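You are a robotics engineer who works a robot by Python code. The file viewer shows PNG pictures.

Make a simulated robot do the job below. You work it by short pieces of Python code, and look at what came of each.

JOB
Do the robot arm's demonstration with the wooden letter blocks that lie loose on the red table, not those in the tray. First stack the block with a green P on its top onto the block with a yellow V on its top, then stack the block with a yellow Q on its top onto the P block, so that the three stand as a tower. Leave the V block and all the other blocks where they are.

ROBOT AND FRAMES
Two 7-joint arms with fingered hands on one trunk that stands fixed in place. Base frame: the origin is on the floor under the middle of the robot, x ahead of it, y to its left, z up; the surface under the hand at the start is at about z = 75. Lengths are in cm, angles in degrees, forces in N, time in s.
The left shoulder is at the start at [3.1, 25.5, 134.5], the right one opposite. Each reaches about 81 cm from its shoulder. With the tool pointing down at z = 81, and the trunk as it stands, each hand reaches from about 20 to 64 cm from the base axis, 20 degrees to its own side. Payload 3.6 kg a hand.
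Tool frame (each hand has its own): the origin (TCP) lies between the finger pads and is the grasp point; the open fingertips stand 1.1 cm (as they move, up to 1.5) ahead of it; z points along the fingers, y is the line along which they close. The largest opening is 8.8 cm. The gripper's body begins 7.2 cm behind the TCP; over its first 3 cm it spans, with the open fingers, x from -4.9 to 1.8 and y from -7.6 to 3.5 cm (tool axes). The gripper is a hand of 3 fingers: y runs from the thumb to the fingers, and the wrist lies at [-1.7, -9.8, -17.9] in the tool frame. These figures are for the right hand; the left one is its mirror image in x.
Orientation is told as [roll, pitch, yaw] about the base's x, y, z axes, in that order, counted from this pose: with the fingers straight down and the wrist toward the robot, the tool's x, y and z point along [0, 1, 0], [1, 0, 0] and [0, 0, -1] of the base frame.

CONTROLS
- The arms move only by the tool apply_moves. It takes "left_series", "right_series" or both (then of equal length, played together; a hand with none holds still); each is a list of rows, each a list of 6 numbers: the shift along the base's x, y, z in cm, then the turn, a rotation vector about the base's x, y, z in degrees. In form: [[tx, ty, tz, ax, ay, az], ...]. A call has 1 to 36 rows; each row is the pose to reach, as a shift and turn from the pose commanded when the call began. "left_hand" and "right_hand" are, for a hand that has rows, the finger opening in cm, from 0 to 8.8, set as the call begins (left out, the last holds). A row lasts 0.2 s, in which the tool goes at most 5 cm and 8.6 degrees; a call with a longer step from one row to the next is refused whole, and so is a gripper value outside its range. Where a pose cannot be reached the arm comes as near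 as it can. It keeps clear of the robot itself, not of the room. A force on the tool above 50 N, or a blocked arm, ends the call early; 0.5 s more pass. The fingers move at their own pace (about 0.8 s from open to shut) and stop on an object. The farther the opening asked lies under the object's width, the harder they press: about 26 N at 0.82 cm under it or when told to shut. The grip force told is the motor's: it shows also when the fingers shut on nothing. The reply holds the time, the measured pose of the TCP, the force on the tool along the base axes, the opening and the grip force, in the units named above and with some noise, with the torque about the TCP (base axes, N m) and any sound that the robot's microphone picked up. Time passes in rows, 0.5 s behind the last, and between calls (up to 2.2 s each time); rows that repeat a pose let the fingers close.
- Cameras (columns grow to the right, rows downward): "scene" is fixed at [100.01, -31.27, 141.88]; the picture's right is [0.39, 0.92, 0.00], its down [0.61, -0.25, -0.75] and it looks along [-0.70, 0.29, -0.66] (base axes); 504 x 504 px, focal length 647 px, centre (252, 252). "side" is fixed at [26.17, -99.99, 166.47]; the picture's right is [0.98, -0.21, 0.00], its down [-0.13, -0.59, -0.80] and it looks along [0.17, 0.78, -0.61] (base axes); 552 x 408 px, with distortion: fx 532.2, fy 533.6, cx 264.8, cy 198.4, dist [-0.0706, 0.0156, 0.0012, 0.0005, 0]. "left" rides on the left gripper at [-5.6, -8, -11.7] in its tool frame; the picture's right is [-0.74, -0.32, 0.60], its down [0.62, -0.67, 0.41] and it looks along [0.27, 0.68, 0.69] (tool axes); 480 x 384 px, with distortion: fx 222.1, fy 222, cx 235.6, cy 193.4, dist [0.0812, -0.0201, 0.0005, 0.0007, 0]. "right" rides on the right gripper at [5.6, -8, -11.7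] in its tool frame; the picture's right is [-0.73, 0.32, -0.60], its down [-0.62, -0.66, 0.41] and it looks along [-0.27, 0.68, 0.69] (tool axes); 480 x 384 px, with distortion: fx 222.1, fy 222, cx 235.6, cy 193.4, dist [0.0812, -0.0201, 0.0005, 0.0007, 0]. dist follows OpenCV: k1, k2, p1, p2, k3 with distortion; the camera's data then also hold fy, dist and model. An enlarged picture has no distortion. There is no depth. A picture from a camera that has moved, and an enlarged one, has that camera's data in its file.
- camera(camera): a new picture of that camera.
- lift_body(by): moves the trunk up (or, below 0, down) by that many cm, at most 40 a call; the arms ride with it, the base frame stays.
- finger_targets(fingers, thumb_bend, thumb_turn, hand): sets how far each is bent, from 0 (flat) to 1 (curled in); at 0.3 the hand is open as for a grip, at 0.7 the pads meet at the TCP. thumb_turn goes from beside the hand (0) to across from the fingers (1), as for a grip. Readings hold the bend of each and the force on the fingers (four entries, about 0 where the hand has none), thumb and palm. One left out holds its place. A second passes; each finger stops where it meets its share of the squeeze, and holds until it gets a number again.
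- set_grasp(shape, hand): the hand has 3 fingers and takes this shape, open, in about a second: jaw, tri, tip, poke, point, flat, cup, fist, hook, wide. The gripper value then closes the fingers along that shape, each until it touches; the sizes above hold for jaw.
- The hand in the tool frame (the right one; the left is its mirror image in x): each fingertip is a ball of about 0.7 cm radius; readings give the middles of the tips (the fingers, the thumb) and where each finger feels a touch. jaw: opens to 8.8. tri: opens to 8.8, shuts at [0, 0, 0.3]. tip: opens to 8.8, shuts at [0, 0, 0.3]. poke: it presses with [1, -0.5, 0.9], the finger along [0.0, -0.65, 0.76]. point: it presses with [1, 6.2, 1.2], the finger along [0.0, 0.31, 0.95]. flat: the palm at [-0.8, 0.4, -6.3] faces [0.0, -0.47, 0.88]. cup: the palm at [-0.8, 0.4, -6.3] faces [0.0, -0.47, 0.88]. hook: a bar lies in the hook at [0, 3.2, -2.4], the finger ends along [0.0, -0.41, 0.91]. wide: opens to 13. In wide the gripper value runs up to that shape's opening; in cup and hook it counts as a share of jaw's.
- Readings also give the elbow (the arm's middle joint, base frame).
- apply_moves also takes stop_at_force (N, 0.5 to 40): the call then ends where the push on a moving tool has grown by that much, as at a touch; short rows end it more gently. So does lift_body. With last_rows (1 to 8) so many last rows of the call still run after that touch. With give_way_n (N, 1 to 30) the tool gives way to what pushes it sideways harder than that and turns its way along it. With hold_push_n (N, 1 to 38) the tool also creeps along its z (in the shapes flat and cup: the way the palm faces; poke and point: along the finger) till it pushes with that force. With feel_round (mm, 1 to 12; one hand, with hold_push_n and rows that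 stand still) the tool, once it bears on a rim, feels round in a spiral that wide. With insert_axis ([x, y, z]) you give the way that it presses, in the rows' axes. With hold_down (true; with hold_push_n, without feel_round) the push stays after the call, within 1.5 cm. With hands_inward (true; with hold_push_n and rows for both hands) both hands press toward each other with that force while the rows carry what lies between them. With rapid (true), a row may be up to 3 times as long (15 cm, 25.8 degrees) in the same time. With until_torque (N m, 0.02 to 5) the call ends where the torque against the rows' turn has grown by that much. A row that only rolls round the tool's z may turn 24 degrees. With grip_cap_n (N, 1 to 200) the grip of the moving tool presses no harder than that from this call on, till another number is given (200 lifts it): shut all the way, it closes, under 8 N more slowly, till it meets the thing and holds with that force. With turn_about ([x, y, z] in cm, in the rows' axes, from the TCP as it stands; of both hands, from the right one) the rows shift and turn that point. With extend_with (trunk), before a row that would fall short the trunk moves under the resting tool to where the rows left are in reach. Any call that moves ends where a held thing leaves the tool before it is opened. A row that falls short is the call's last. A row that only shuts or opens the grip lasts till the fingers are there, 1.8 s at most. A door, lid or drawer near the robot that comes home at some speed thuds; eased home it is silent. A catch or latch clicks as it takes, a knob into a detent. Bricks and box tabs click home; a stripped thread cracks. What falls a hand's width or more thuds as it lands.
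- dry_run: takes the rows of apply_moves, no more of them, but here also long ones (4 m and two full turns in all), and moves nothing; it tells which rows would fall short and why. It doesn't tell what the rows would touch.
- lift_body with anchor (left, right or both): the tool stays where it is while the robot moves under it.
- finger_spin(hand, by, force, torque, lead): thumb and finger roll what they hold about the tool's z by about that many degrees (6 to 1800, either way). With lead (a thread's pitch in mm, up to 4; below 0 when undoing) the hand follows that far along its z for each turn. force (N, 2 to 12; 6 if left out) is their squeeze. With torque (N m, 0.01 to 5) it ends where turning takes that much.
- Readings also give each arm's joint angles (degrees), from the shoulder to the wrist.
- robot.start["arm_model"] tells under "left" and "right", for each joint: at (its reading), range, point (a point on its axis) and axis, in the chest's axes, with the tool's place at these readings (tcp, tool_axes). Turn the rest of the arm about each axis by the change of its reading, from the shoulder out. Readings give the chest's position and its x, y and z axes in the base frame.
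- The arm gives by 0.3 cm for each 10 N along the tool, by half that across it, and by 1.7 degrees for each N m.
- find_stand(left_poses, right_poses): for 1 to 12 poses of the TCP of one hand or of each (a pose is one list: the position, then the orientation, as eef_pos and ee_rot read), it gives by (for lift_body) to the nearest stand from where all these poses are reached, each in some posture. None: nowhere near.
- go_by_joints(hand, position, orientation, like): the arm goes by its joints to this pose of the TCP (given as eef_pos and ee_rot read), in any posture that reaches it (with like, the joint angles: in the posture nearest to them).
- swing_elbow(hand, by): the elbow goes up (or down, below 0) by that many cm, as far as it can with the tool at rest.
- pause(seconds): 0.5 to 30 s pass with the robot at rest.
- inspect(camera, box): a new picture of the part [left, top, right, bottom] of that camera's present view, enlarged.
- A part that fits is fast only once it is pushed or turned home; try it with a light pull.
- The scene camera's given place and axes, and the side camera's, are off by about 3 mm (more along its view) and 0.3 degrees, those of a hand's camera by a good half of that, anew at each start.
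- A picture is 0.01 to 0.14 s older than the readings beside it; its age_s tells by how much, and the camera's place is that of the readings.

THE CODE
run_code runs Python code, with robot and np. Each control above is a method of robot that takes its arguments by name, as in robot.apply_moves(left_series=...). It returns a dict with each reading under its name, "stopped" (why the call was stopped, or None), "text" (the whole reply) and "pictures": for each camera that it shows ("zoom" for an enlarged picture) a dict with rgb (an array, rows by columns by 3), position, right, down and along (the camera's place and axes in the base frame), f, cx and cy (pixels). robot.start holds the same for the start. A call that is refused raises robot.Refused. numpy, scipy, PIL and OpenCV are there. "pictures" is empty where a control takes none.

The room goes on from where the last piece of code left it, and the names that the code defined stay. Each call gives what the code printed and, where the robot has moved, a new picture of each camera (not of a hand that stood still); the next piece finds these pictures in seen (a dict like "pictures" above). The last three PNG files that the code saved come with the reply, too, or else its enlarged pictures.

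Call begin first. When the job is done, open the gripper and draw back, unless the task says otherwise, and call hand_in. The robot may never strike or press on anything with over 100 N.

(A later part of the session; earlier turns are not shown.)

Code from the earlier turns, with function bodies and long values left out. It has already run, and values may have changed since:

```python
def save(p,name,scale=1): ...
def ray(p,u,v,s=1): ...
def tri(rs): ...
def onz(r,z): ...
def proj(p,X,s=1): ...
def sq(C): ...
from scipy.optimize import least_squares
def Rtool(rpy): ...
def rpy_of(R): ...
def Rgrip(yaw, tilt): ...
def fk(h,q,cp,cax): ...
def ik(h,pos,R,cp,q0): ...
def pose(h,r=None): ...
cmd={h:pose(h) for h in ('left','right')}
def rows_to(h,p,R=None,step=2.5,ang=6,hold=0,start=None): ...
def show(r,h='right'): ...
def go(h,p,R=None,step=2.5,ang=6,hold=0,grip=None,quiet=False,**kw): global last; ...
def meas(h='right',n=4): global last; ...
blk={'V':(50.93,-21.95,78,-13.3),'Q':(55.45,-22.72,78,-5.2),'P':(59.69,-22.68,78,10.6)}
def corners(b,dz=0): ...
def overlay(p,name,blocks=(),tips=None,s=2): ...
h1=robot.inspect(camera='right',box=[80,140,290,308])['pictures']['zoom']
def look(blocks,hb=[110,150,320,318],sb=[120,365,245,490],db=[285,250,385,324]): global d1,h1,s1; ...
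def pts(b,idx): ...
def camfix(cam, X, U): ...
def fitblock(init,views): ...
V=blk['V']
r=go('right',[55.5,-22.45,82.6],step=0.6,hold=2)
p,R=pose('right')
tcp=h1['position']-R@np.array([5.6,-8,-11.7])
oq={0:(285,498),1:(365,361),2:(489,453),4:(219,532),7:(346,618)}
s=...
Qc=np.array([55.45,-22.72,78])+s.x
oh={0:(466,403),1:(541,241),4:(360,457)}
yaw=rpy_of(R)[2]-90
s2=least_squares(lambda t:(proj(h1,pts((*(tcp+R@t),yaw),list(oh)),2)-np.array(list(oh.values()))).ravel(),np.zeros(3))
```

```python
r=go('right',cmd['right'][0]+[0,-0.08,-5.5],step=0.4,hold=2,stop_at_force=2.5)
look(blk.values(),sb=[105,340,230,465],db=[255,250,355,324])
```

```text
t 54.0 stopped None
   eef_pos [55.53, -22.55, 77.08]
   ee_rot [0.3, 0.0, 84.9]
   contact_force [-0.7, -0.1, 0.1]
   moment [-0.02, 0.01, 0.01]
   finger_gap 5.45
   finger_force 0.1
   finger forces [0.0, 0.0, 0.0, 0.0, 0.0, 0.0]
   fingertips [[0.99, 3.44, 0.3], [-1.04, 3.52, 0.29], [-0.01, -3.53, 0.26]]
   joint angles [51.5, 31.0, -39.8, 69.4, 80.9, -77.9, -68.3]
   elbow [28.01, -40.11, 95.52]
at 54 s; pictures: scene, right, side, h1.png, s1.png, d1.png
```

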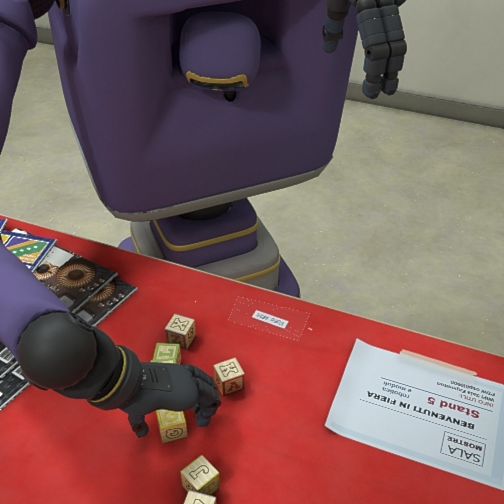

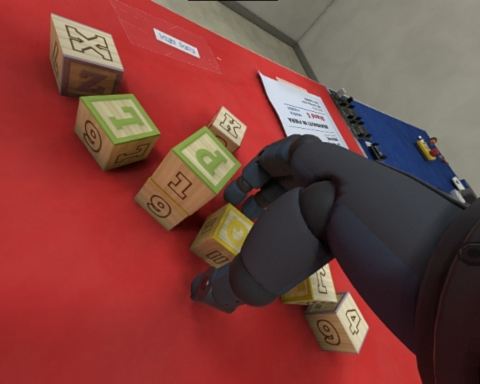

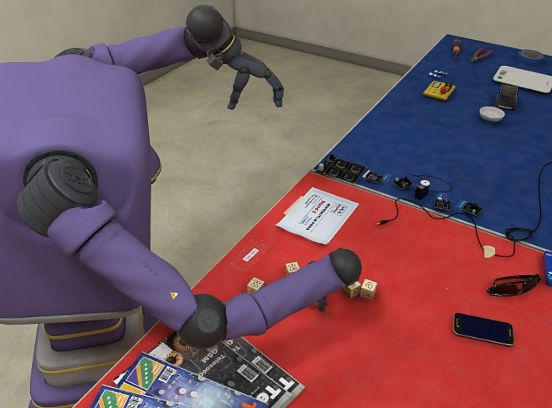

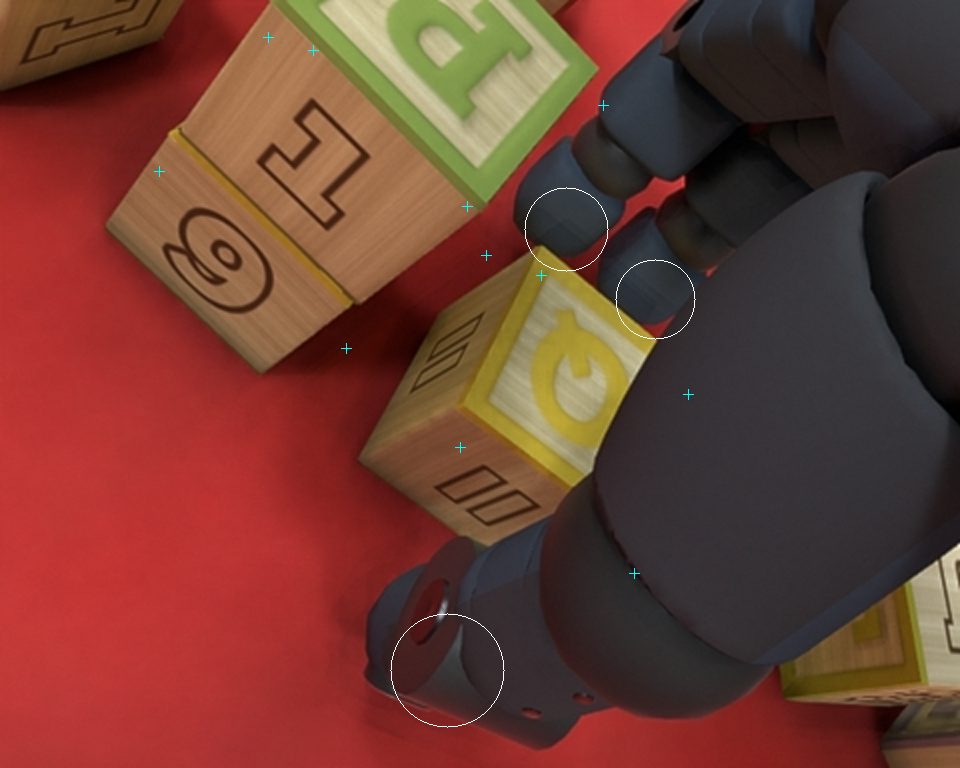

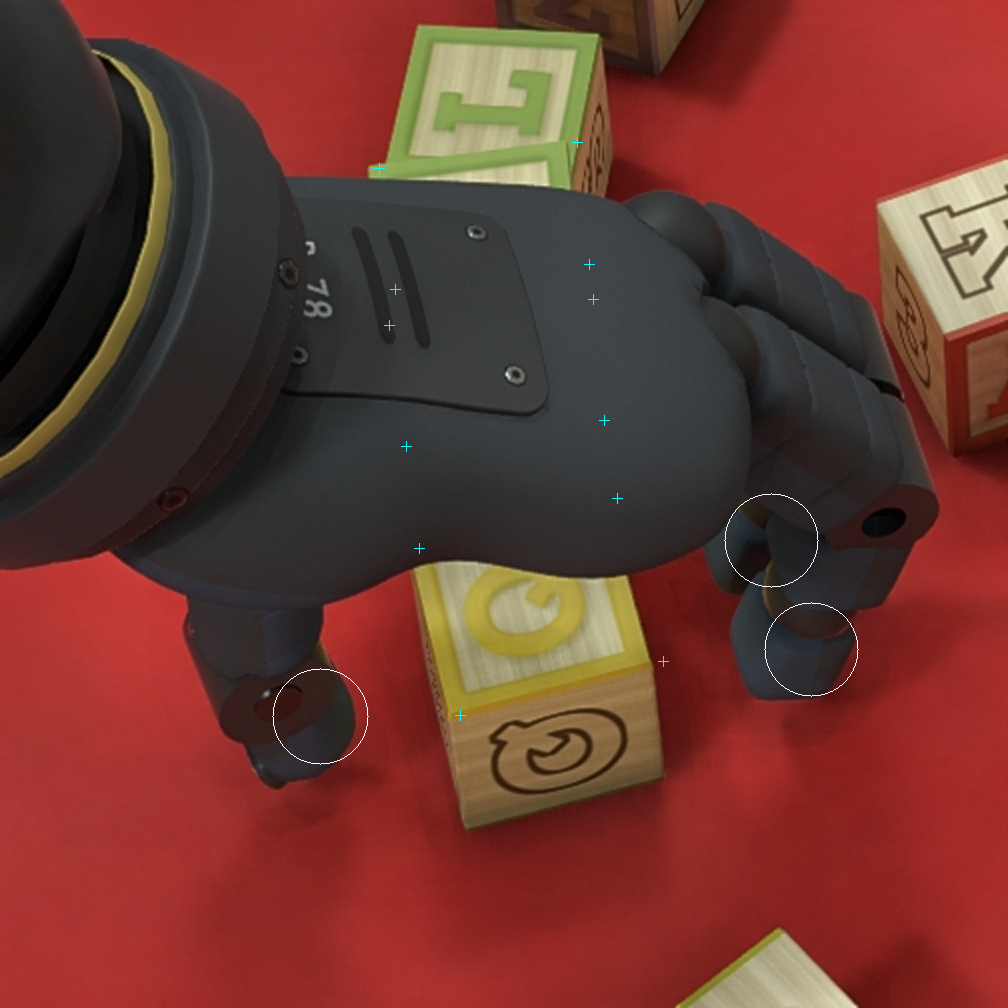

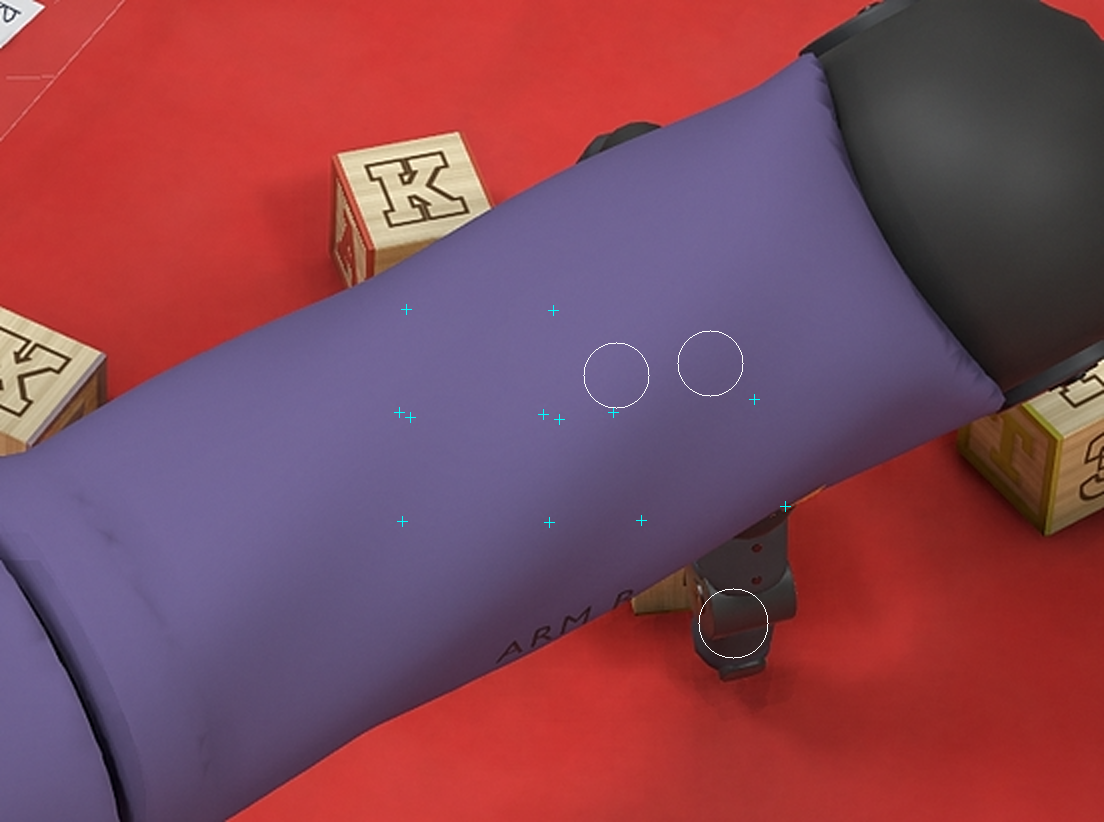

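```python
r=go('right',cmd['right'][0],hold=3,grip=4.0,quiet=True,grip_cap_n=7)
r=go('right',cmd['right'][0],hold=10,grip=1.5,grip_cap_n=7);print(r.get('right_touch'))
zq=cmd['right'][0][2]
ff=r['right_finger forces']
if 2.4<r['right_finger_gap']<3.1 and min(ff[0],ff[1],ff[4])>1.5:
    r=go('right',cmd['right'][0]+[0.3,0,1.5],step=0.4,quiet=True)
    r=go('right',cmd['right'][0]+[0.2,0,6.6],step=0.9,hold=1,quiet=True)
    if r['right_finger_gap']>2.4 and not r['stopped']:
        r=go('right',[51.05,-21.65,zq+8.1],Rgrip(77,0),step=0.7,ang=2,hold=1,quiet=True)
        r=go('right',[51.05,-21.65,zq+7.2],step=0.4,hold=2)
look([blk['V'],blk['P']],sb=[105,300,230,425],db=[255,250,355,324])
```

```text
t 58.4 stopped None
   eef_pos [55.53, -22.55, 77.09]
   ee_rot [0.3, 0.0, 84.9]
   contact_force [0.3, -0.7, 0.3]
   moment [-0.02, 0.01, -0.03]
   finger_gap 2.72
   finger_force 7.2
   finger forces [3.0, 3.0, 0.0, 0.1, 6.1, 0.0]
   fingertips [[1.01, 2.02, 0.32], [-1.01, 2.06, 0.38], [0.02, -2.04, 0.21]]
   joint angles [51.5, 31.0, -39.8, 69.4, 80.9, -77.9, -68.3]
   elbow [28.01, -40.11, 95.52]
[[1.0, 1.49, 0.33], [-1.04, 1.56, 0.33], [-0.04, -1.52, 0.19]]
t 64.8 stopped None
   eef_pos [51.05, -21.68, 84.17]
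   ee_rot [0.0, 0.1, 76.7]
   contact_force [0.0, 0.1, -0.5]
   moment [-0.02, 0.0, -0.01]
   finger_gap 2.7
   finger_force 6.8
   finger forces [3.3, 2.6, 0.0, 0.0, 6.0, 0.1]
   fingertips [[1.01, 2.02, 0.32], [-1.01, 2.06, 0.38], [0.02, -2.04, 0.21]]
   joint angles [47.2, 40.6, -36.6, 95.1, 79.6, -78.0, -44.4]
   elbow [24.71, -44.58, 96.56]
at 65 s; pictures: scene, right, side, h1.png, s1.png, d1.png
```

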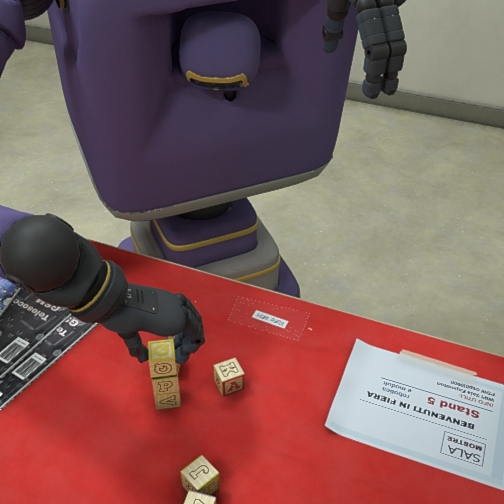

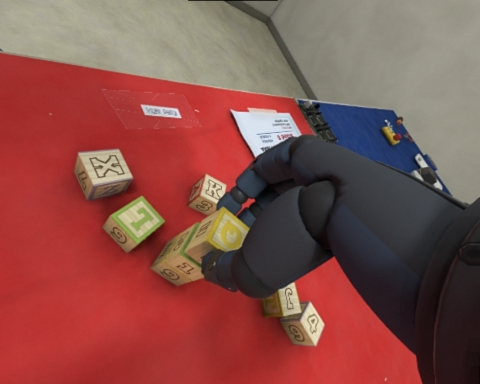

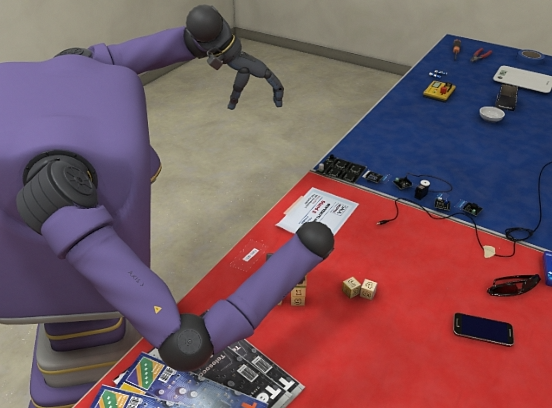

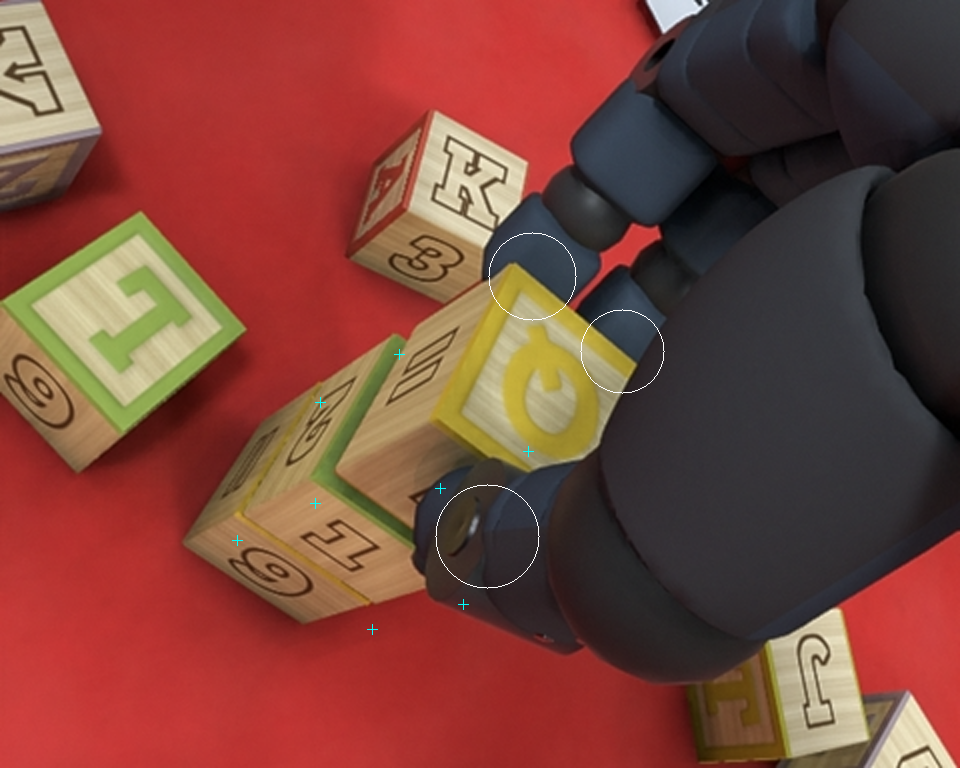

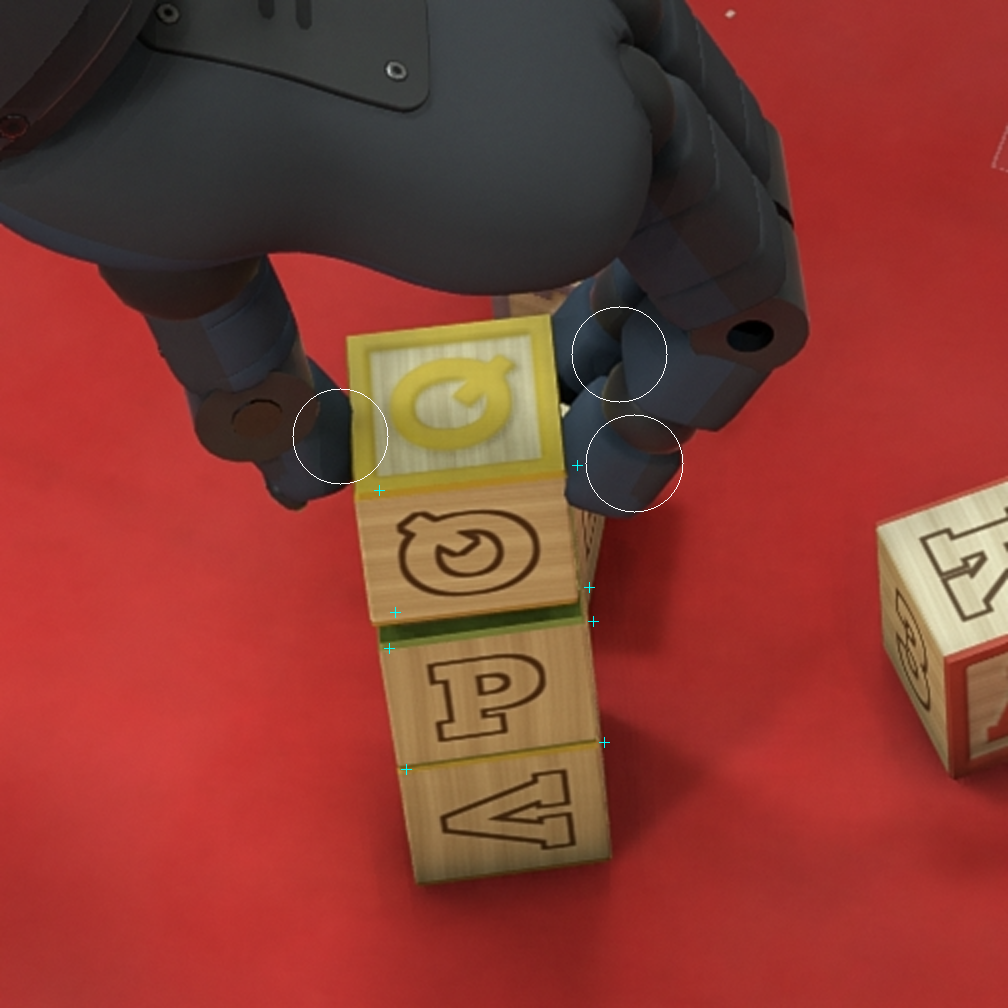

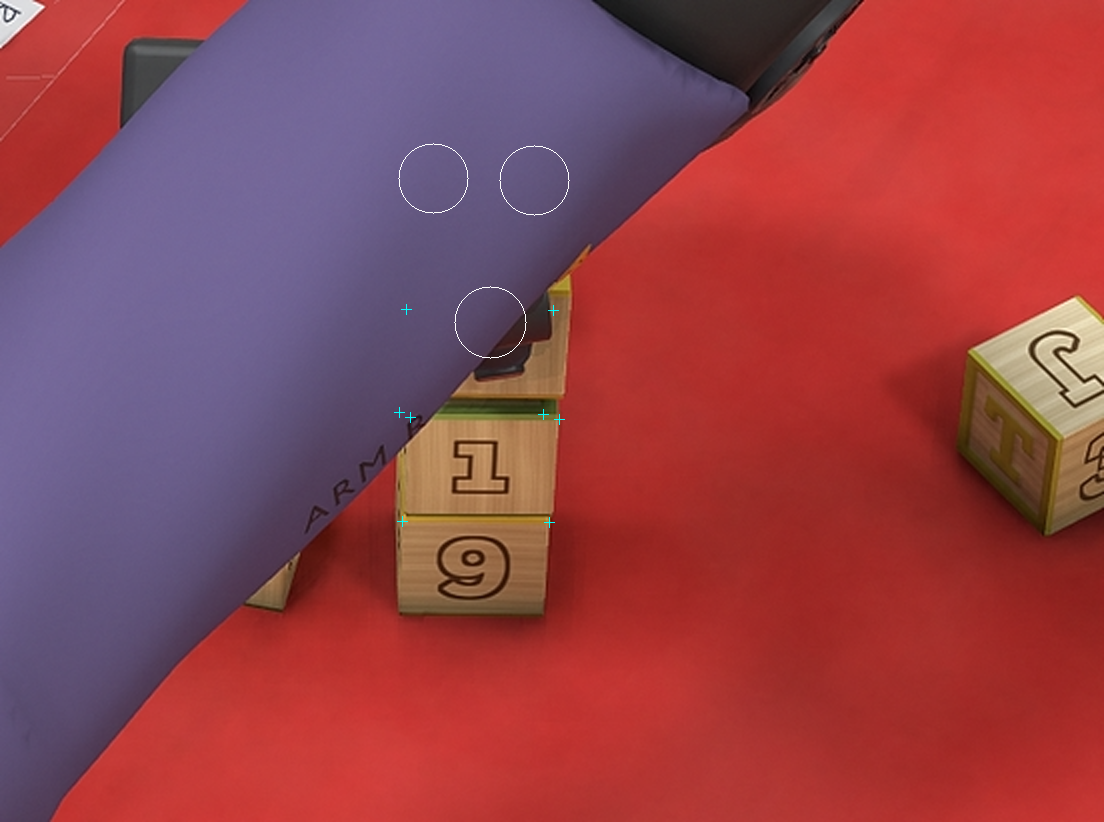

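```python
r=go('right',cmd['right'][0]+[-0.13,0.06,-0.15],step=0.3,hold=1,quiet=True)
pc=cmd['right'][0].copy()
r=go('right',cmd['right'][0]+[0,0,-1.1],step=0.06,stop_at_force=2)
r=robot.pause(seconds=0.6);last=r;print(r['right_mean force'] if 'right_mean force' in r else r['right_contact_force'])
look([blk['V'],blk['P']],sb=[105,300,230,425],db=[255,250,355,324])
```

```text
t 67.7 stopped stopped in row 9 (right hand): the force on the tool changed by as much as was asked; the commanded pose now lies on the row's line, as far along as the tool got
   eef_pos [50.99, -21.66, 83.55]
   ee_rot [0.0, 0.1, 76.7]
   contact_force [0.0, 0.1, 1.0]
   moment [0.0, -0.01, 0.01]
   finger_gap 2.61
   finger_force 7.7
   finger forces [2.5, 3.6, 0.1, 0.0, 6.1, 0.1]
   fingertips [[1.01, 2.02, 0.32], [-1.01, 2.06, 0.38], [-0.09, -2.1, 0.36]]
   joint angles [46.5, 40.7, -36.7, 95.2, 79.5, -77.4, -44.7]
   elbow [24.84, -44.7, 96.36]
[0.26, 0.01, 1.83]
at 68 s; pictures: scene, right, side, h1.png, s1.png, d1.png
```

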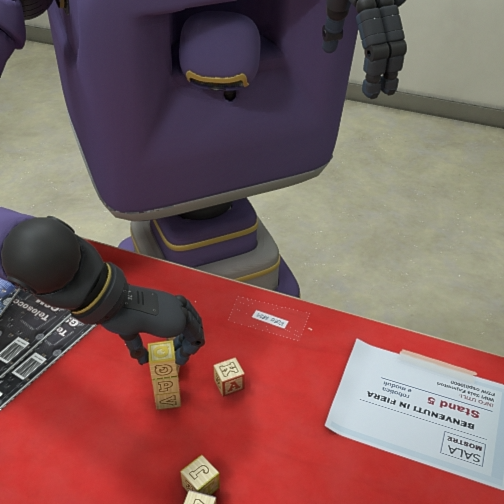

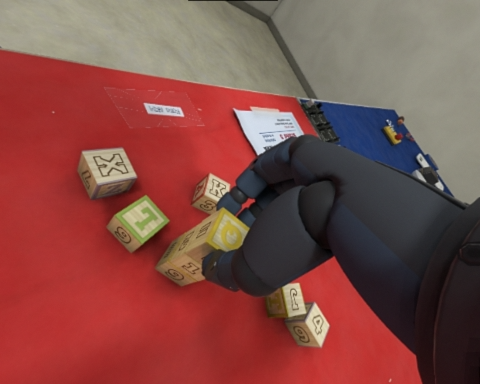

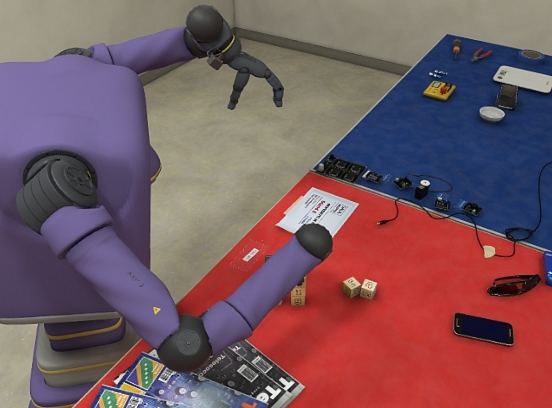

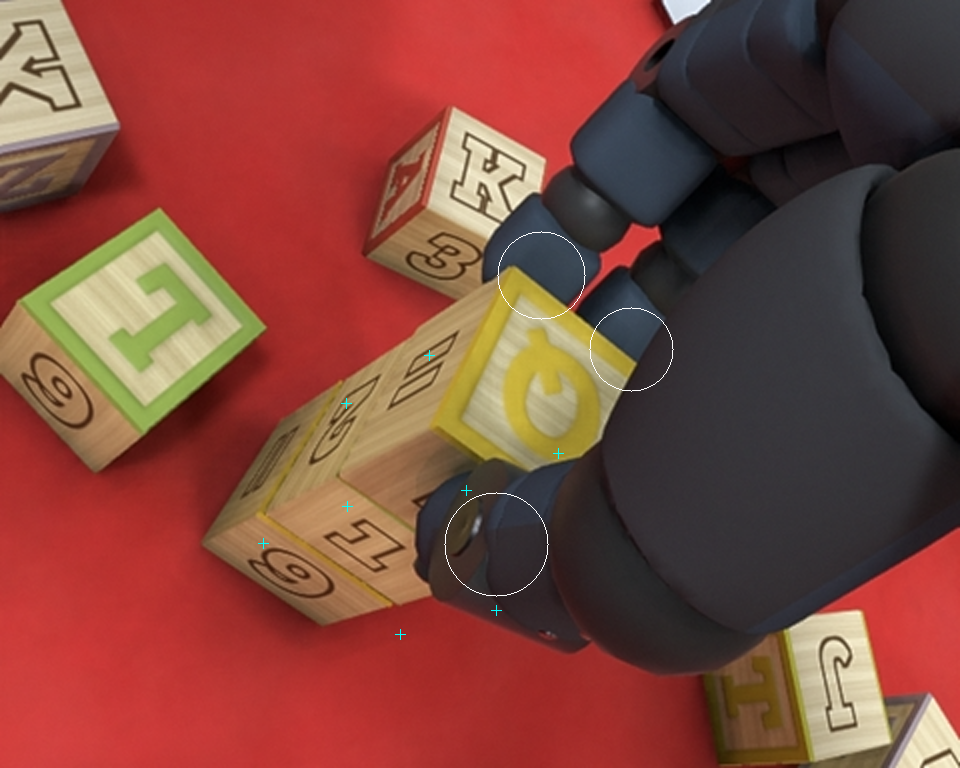

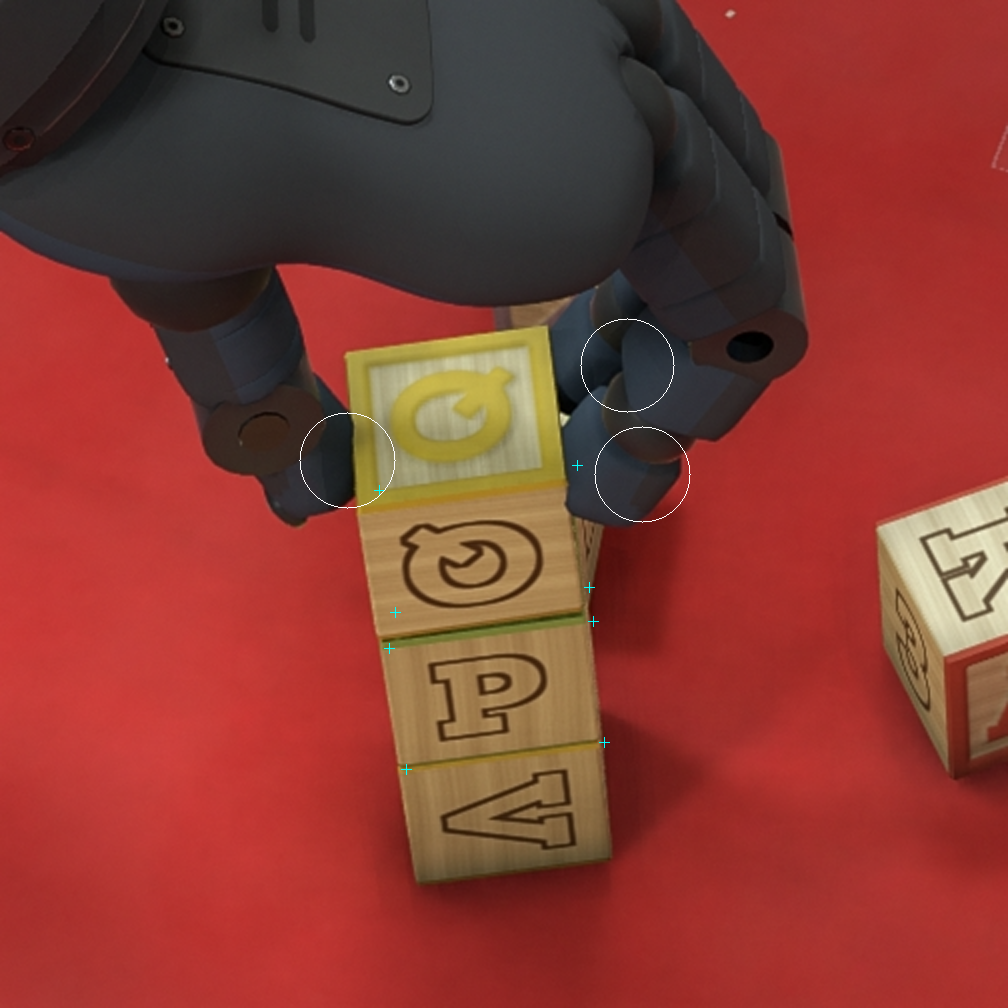

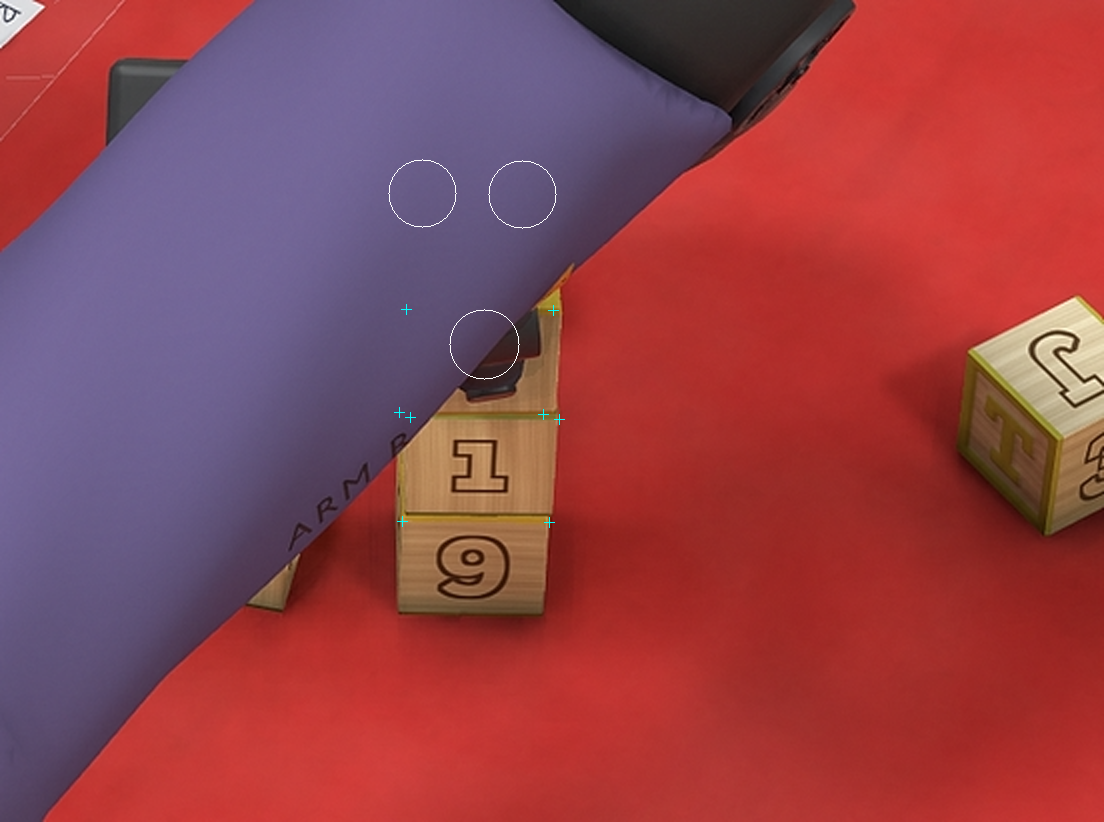

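```python
r=go('right',cmd['right'][0],hold=3,grip=3.6,quiet=True);print(r['stopped'],r['right_finger_gap'])
r=go('right',cmd['right'][0],hold=3,grip=6,quiet=True);print(r['stopped'],r['right_finger_gap'],r['right_finger forces'])
r=go('right',cmd['right'][0]+[0,0,10],step=1,quiet=True)
r=go('right',[40,-31,101],Rgrip(50,0),step=2,ang=4,hold=1,grip=8.8)
r=robot.pause(seconds=3);last=r
s1=robot.inspect(camera='scene',box=[90,300,294,504])['pictures']['zoom']
d1=robot.inspect(camera='side',box=[235,225,395,345])['pictures']['zoom']
l1=robot.inspect(camera='left',box=[370,110,480,240])['pictures']['zoom']
save(s1,'s1.png',2);save(d1,'d1.png',2);save(l1,'l1.png',2)
```

```text
None 3.48
None 6.1 [0.0, 0.0, 0.0, 0.0, 0.1, 0.0]
t 76.3 stopped None
   eef_pos [39.94, -30.94, 101.0]
   ee_rot [-0.1, -0.3, 50.0]
   contact_force [0.6, -0.3, 0.3]
   moment [0.03, 0.0, 0.0]
   finger_gap 8.26
   finger_force 0.1
   finger forces [0.0, 0.0, 0.0, 0.1, 0.0, 0.0]
   fingertips [[1.03, 5.06, 0.27], [-0.94, 5.16, 0.24], [0.07, -5.21, 0.07]]
   joint angles [31.1, 76.1, -5.9, 129.8, 95.1, -74.6, -6.2]
   elbow [13.33, -55.93, 108.31]
at 79 s; pictures: scene, right, side, s1.png, d1.png, l1.png
```

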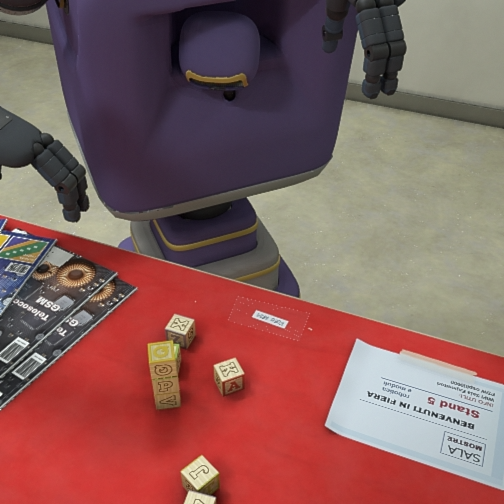

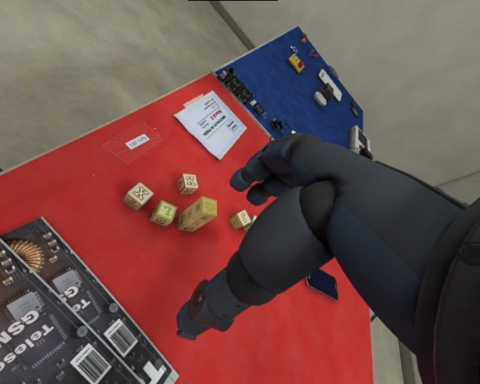

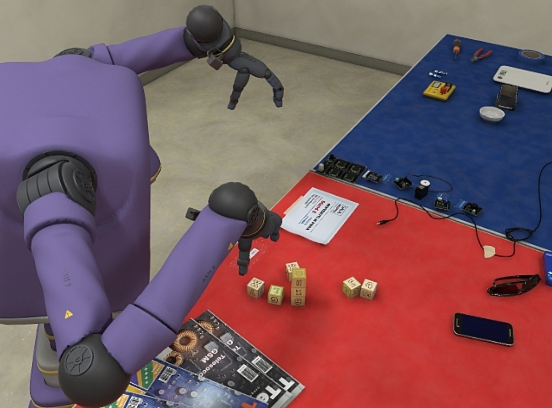

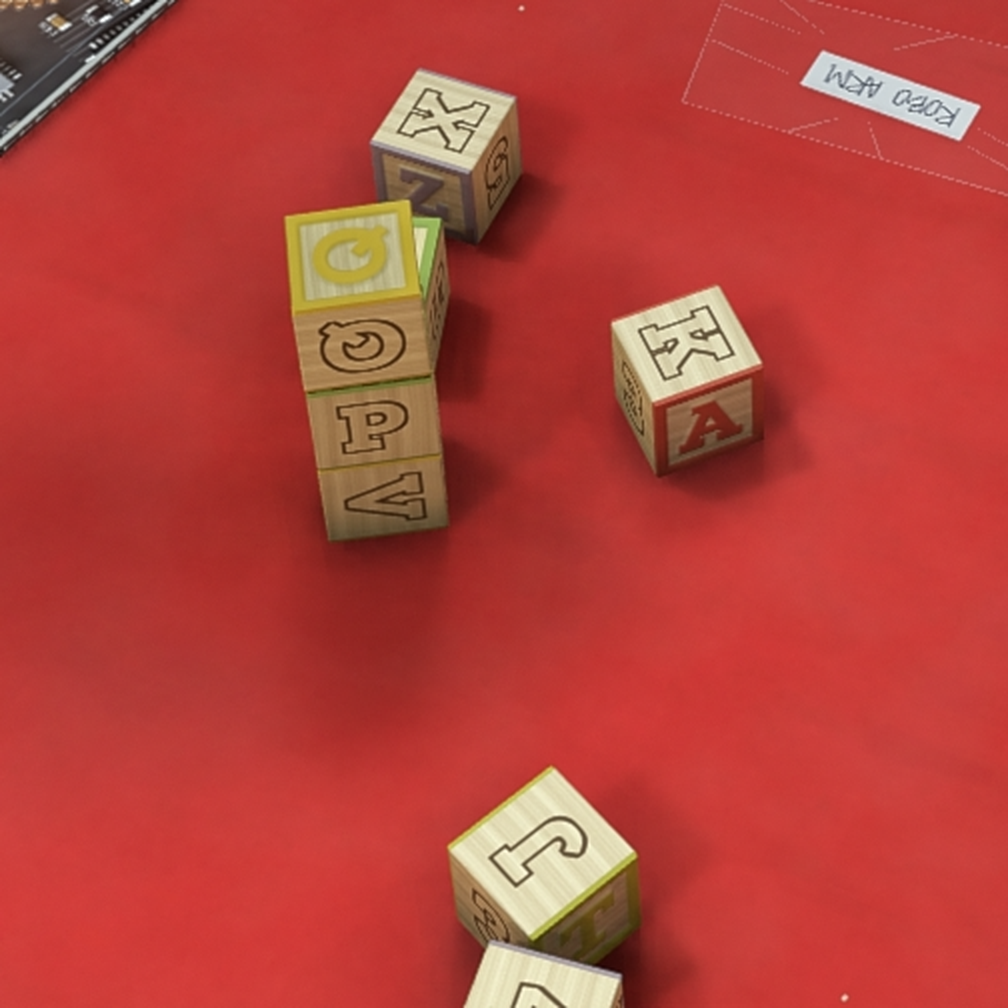

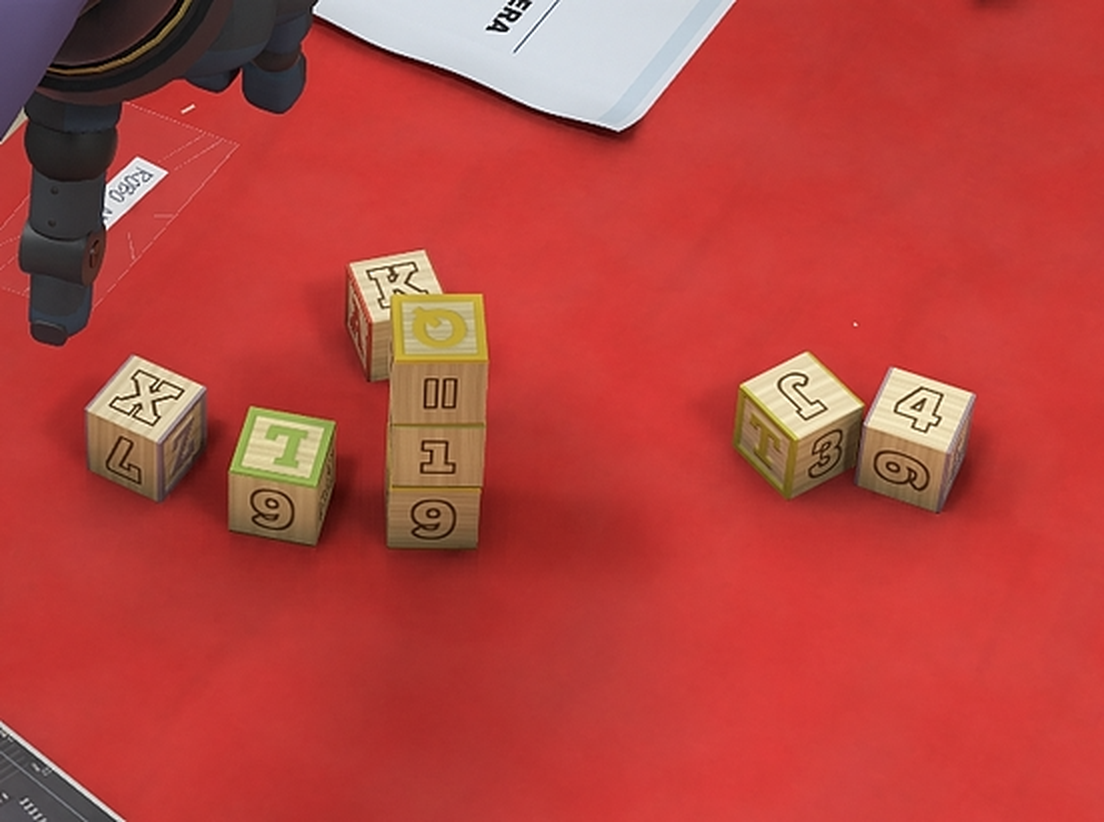

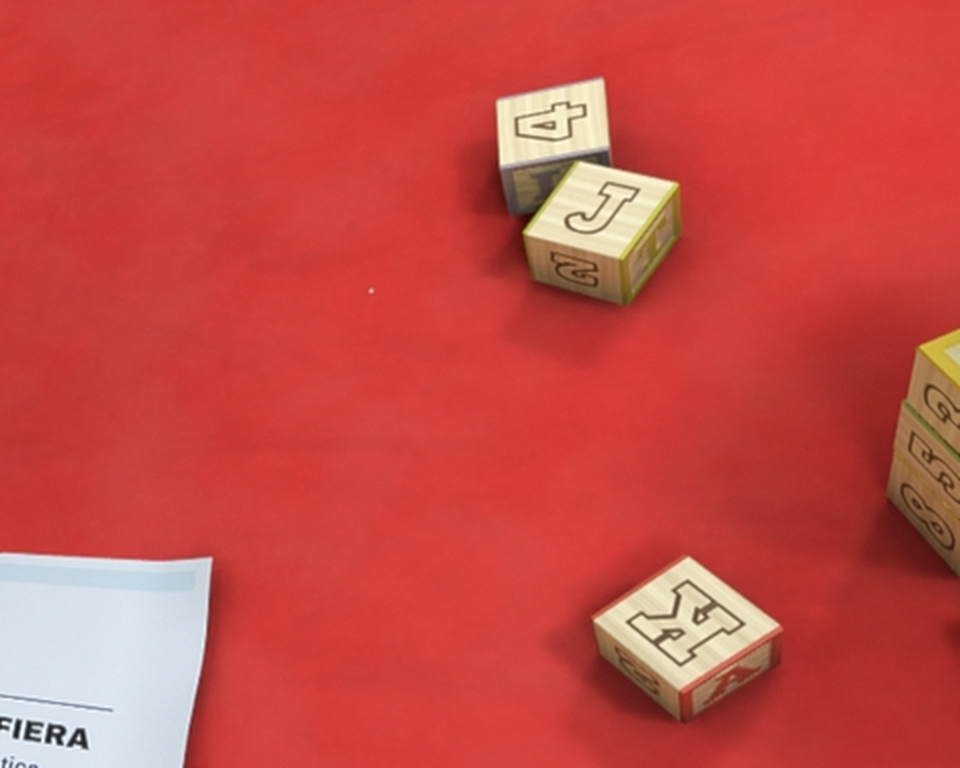

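Request:
hand_in()

```text
Handed in.
```

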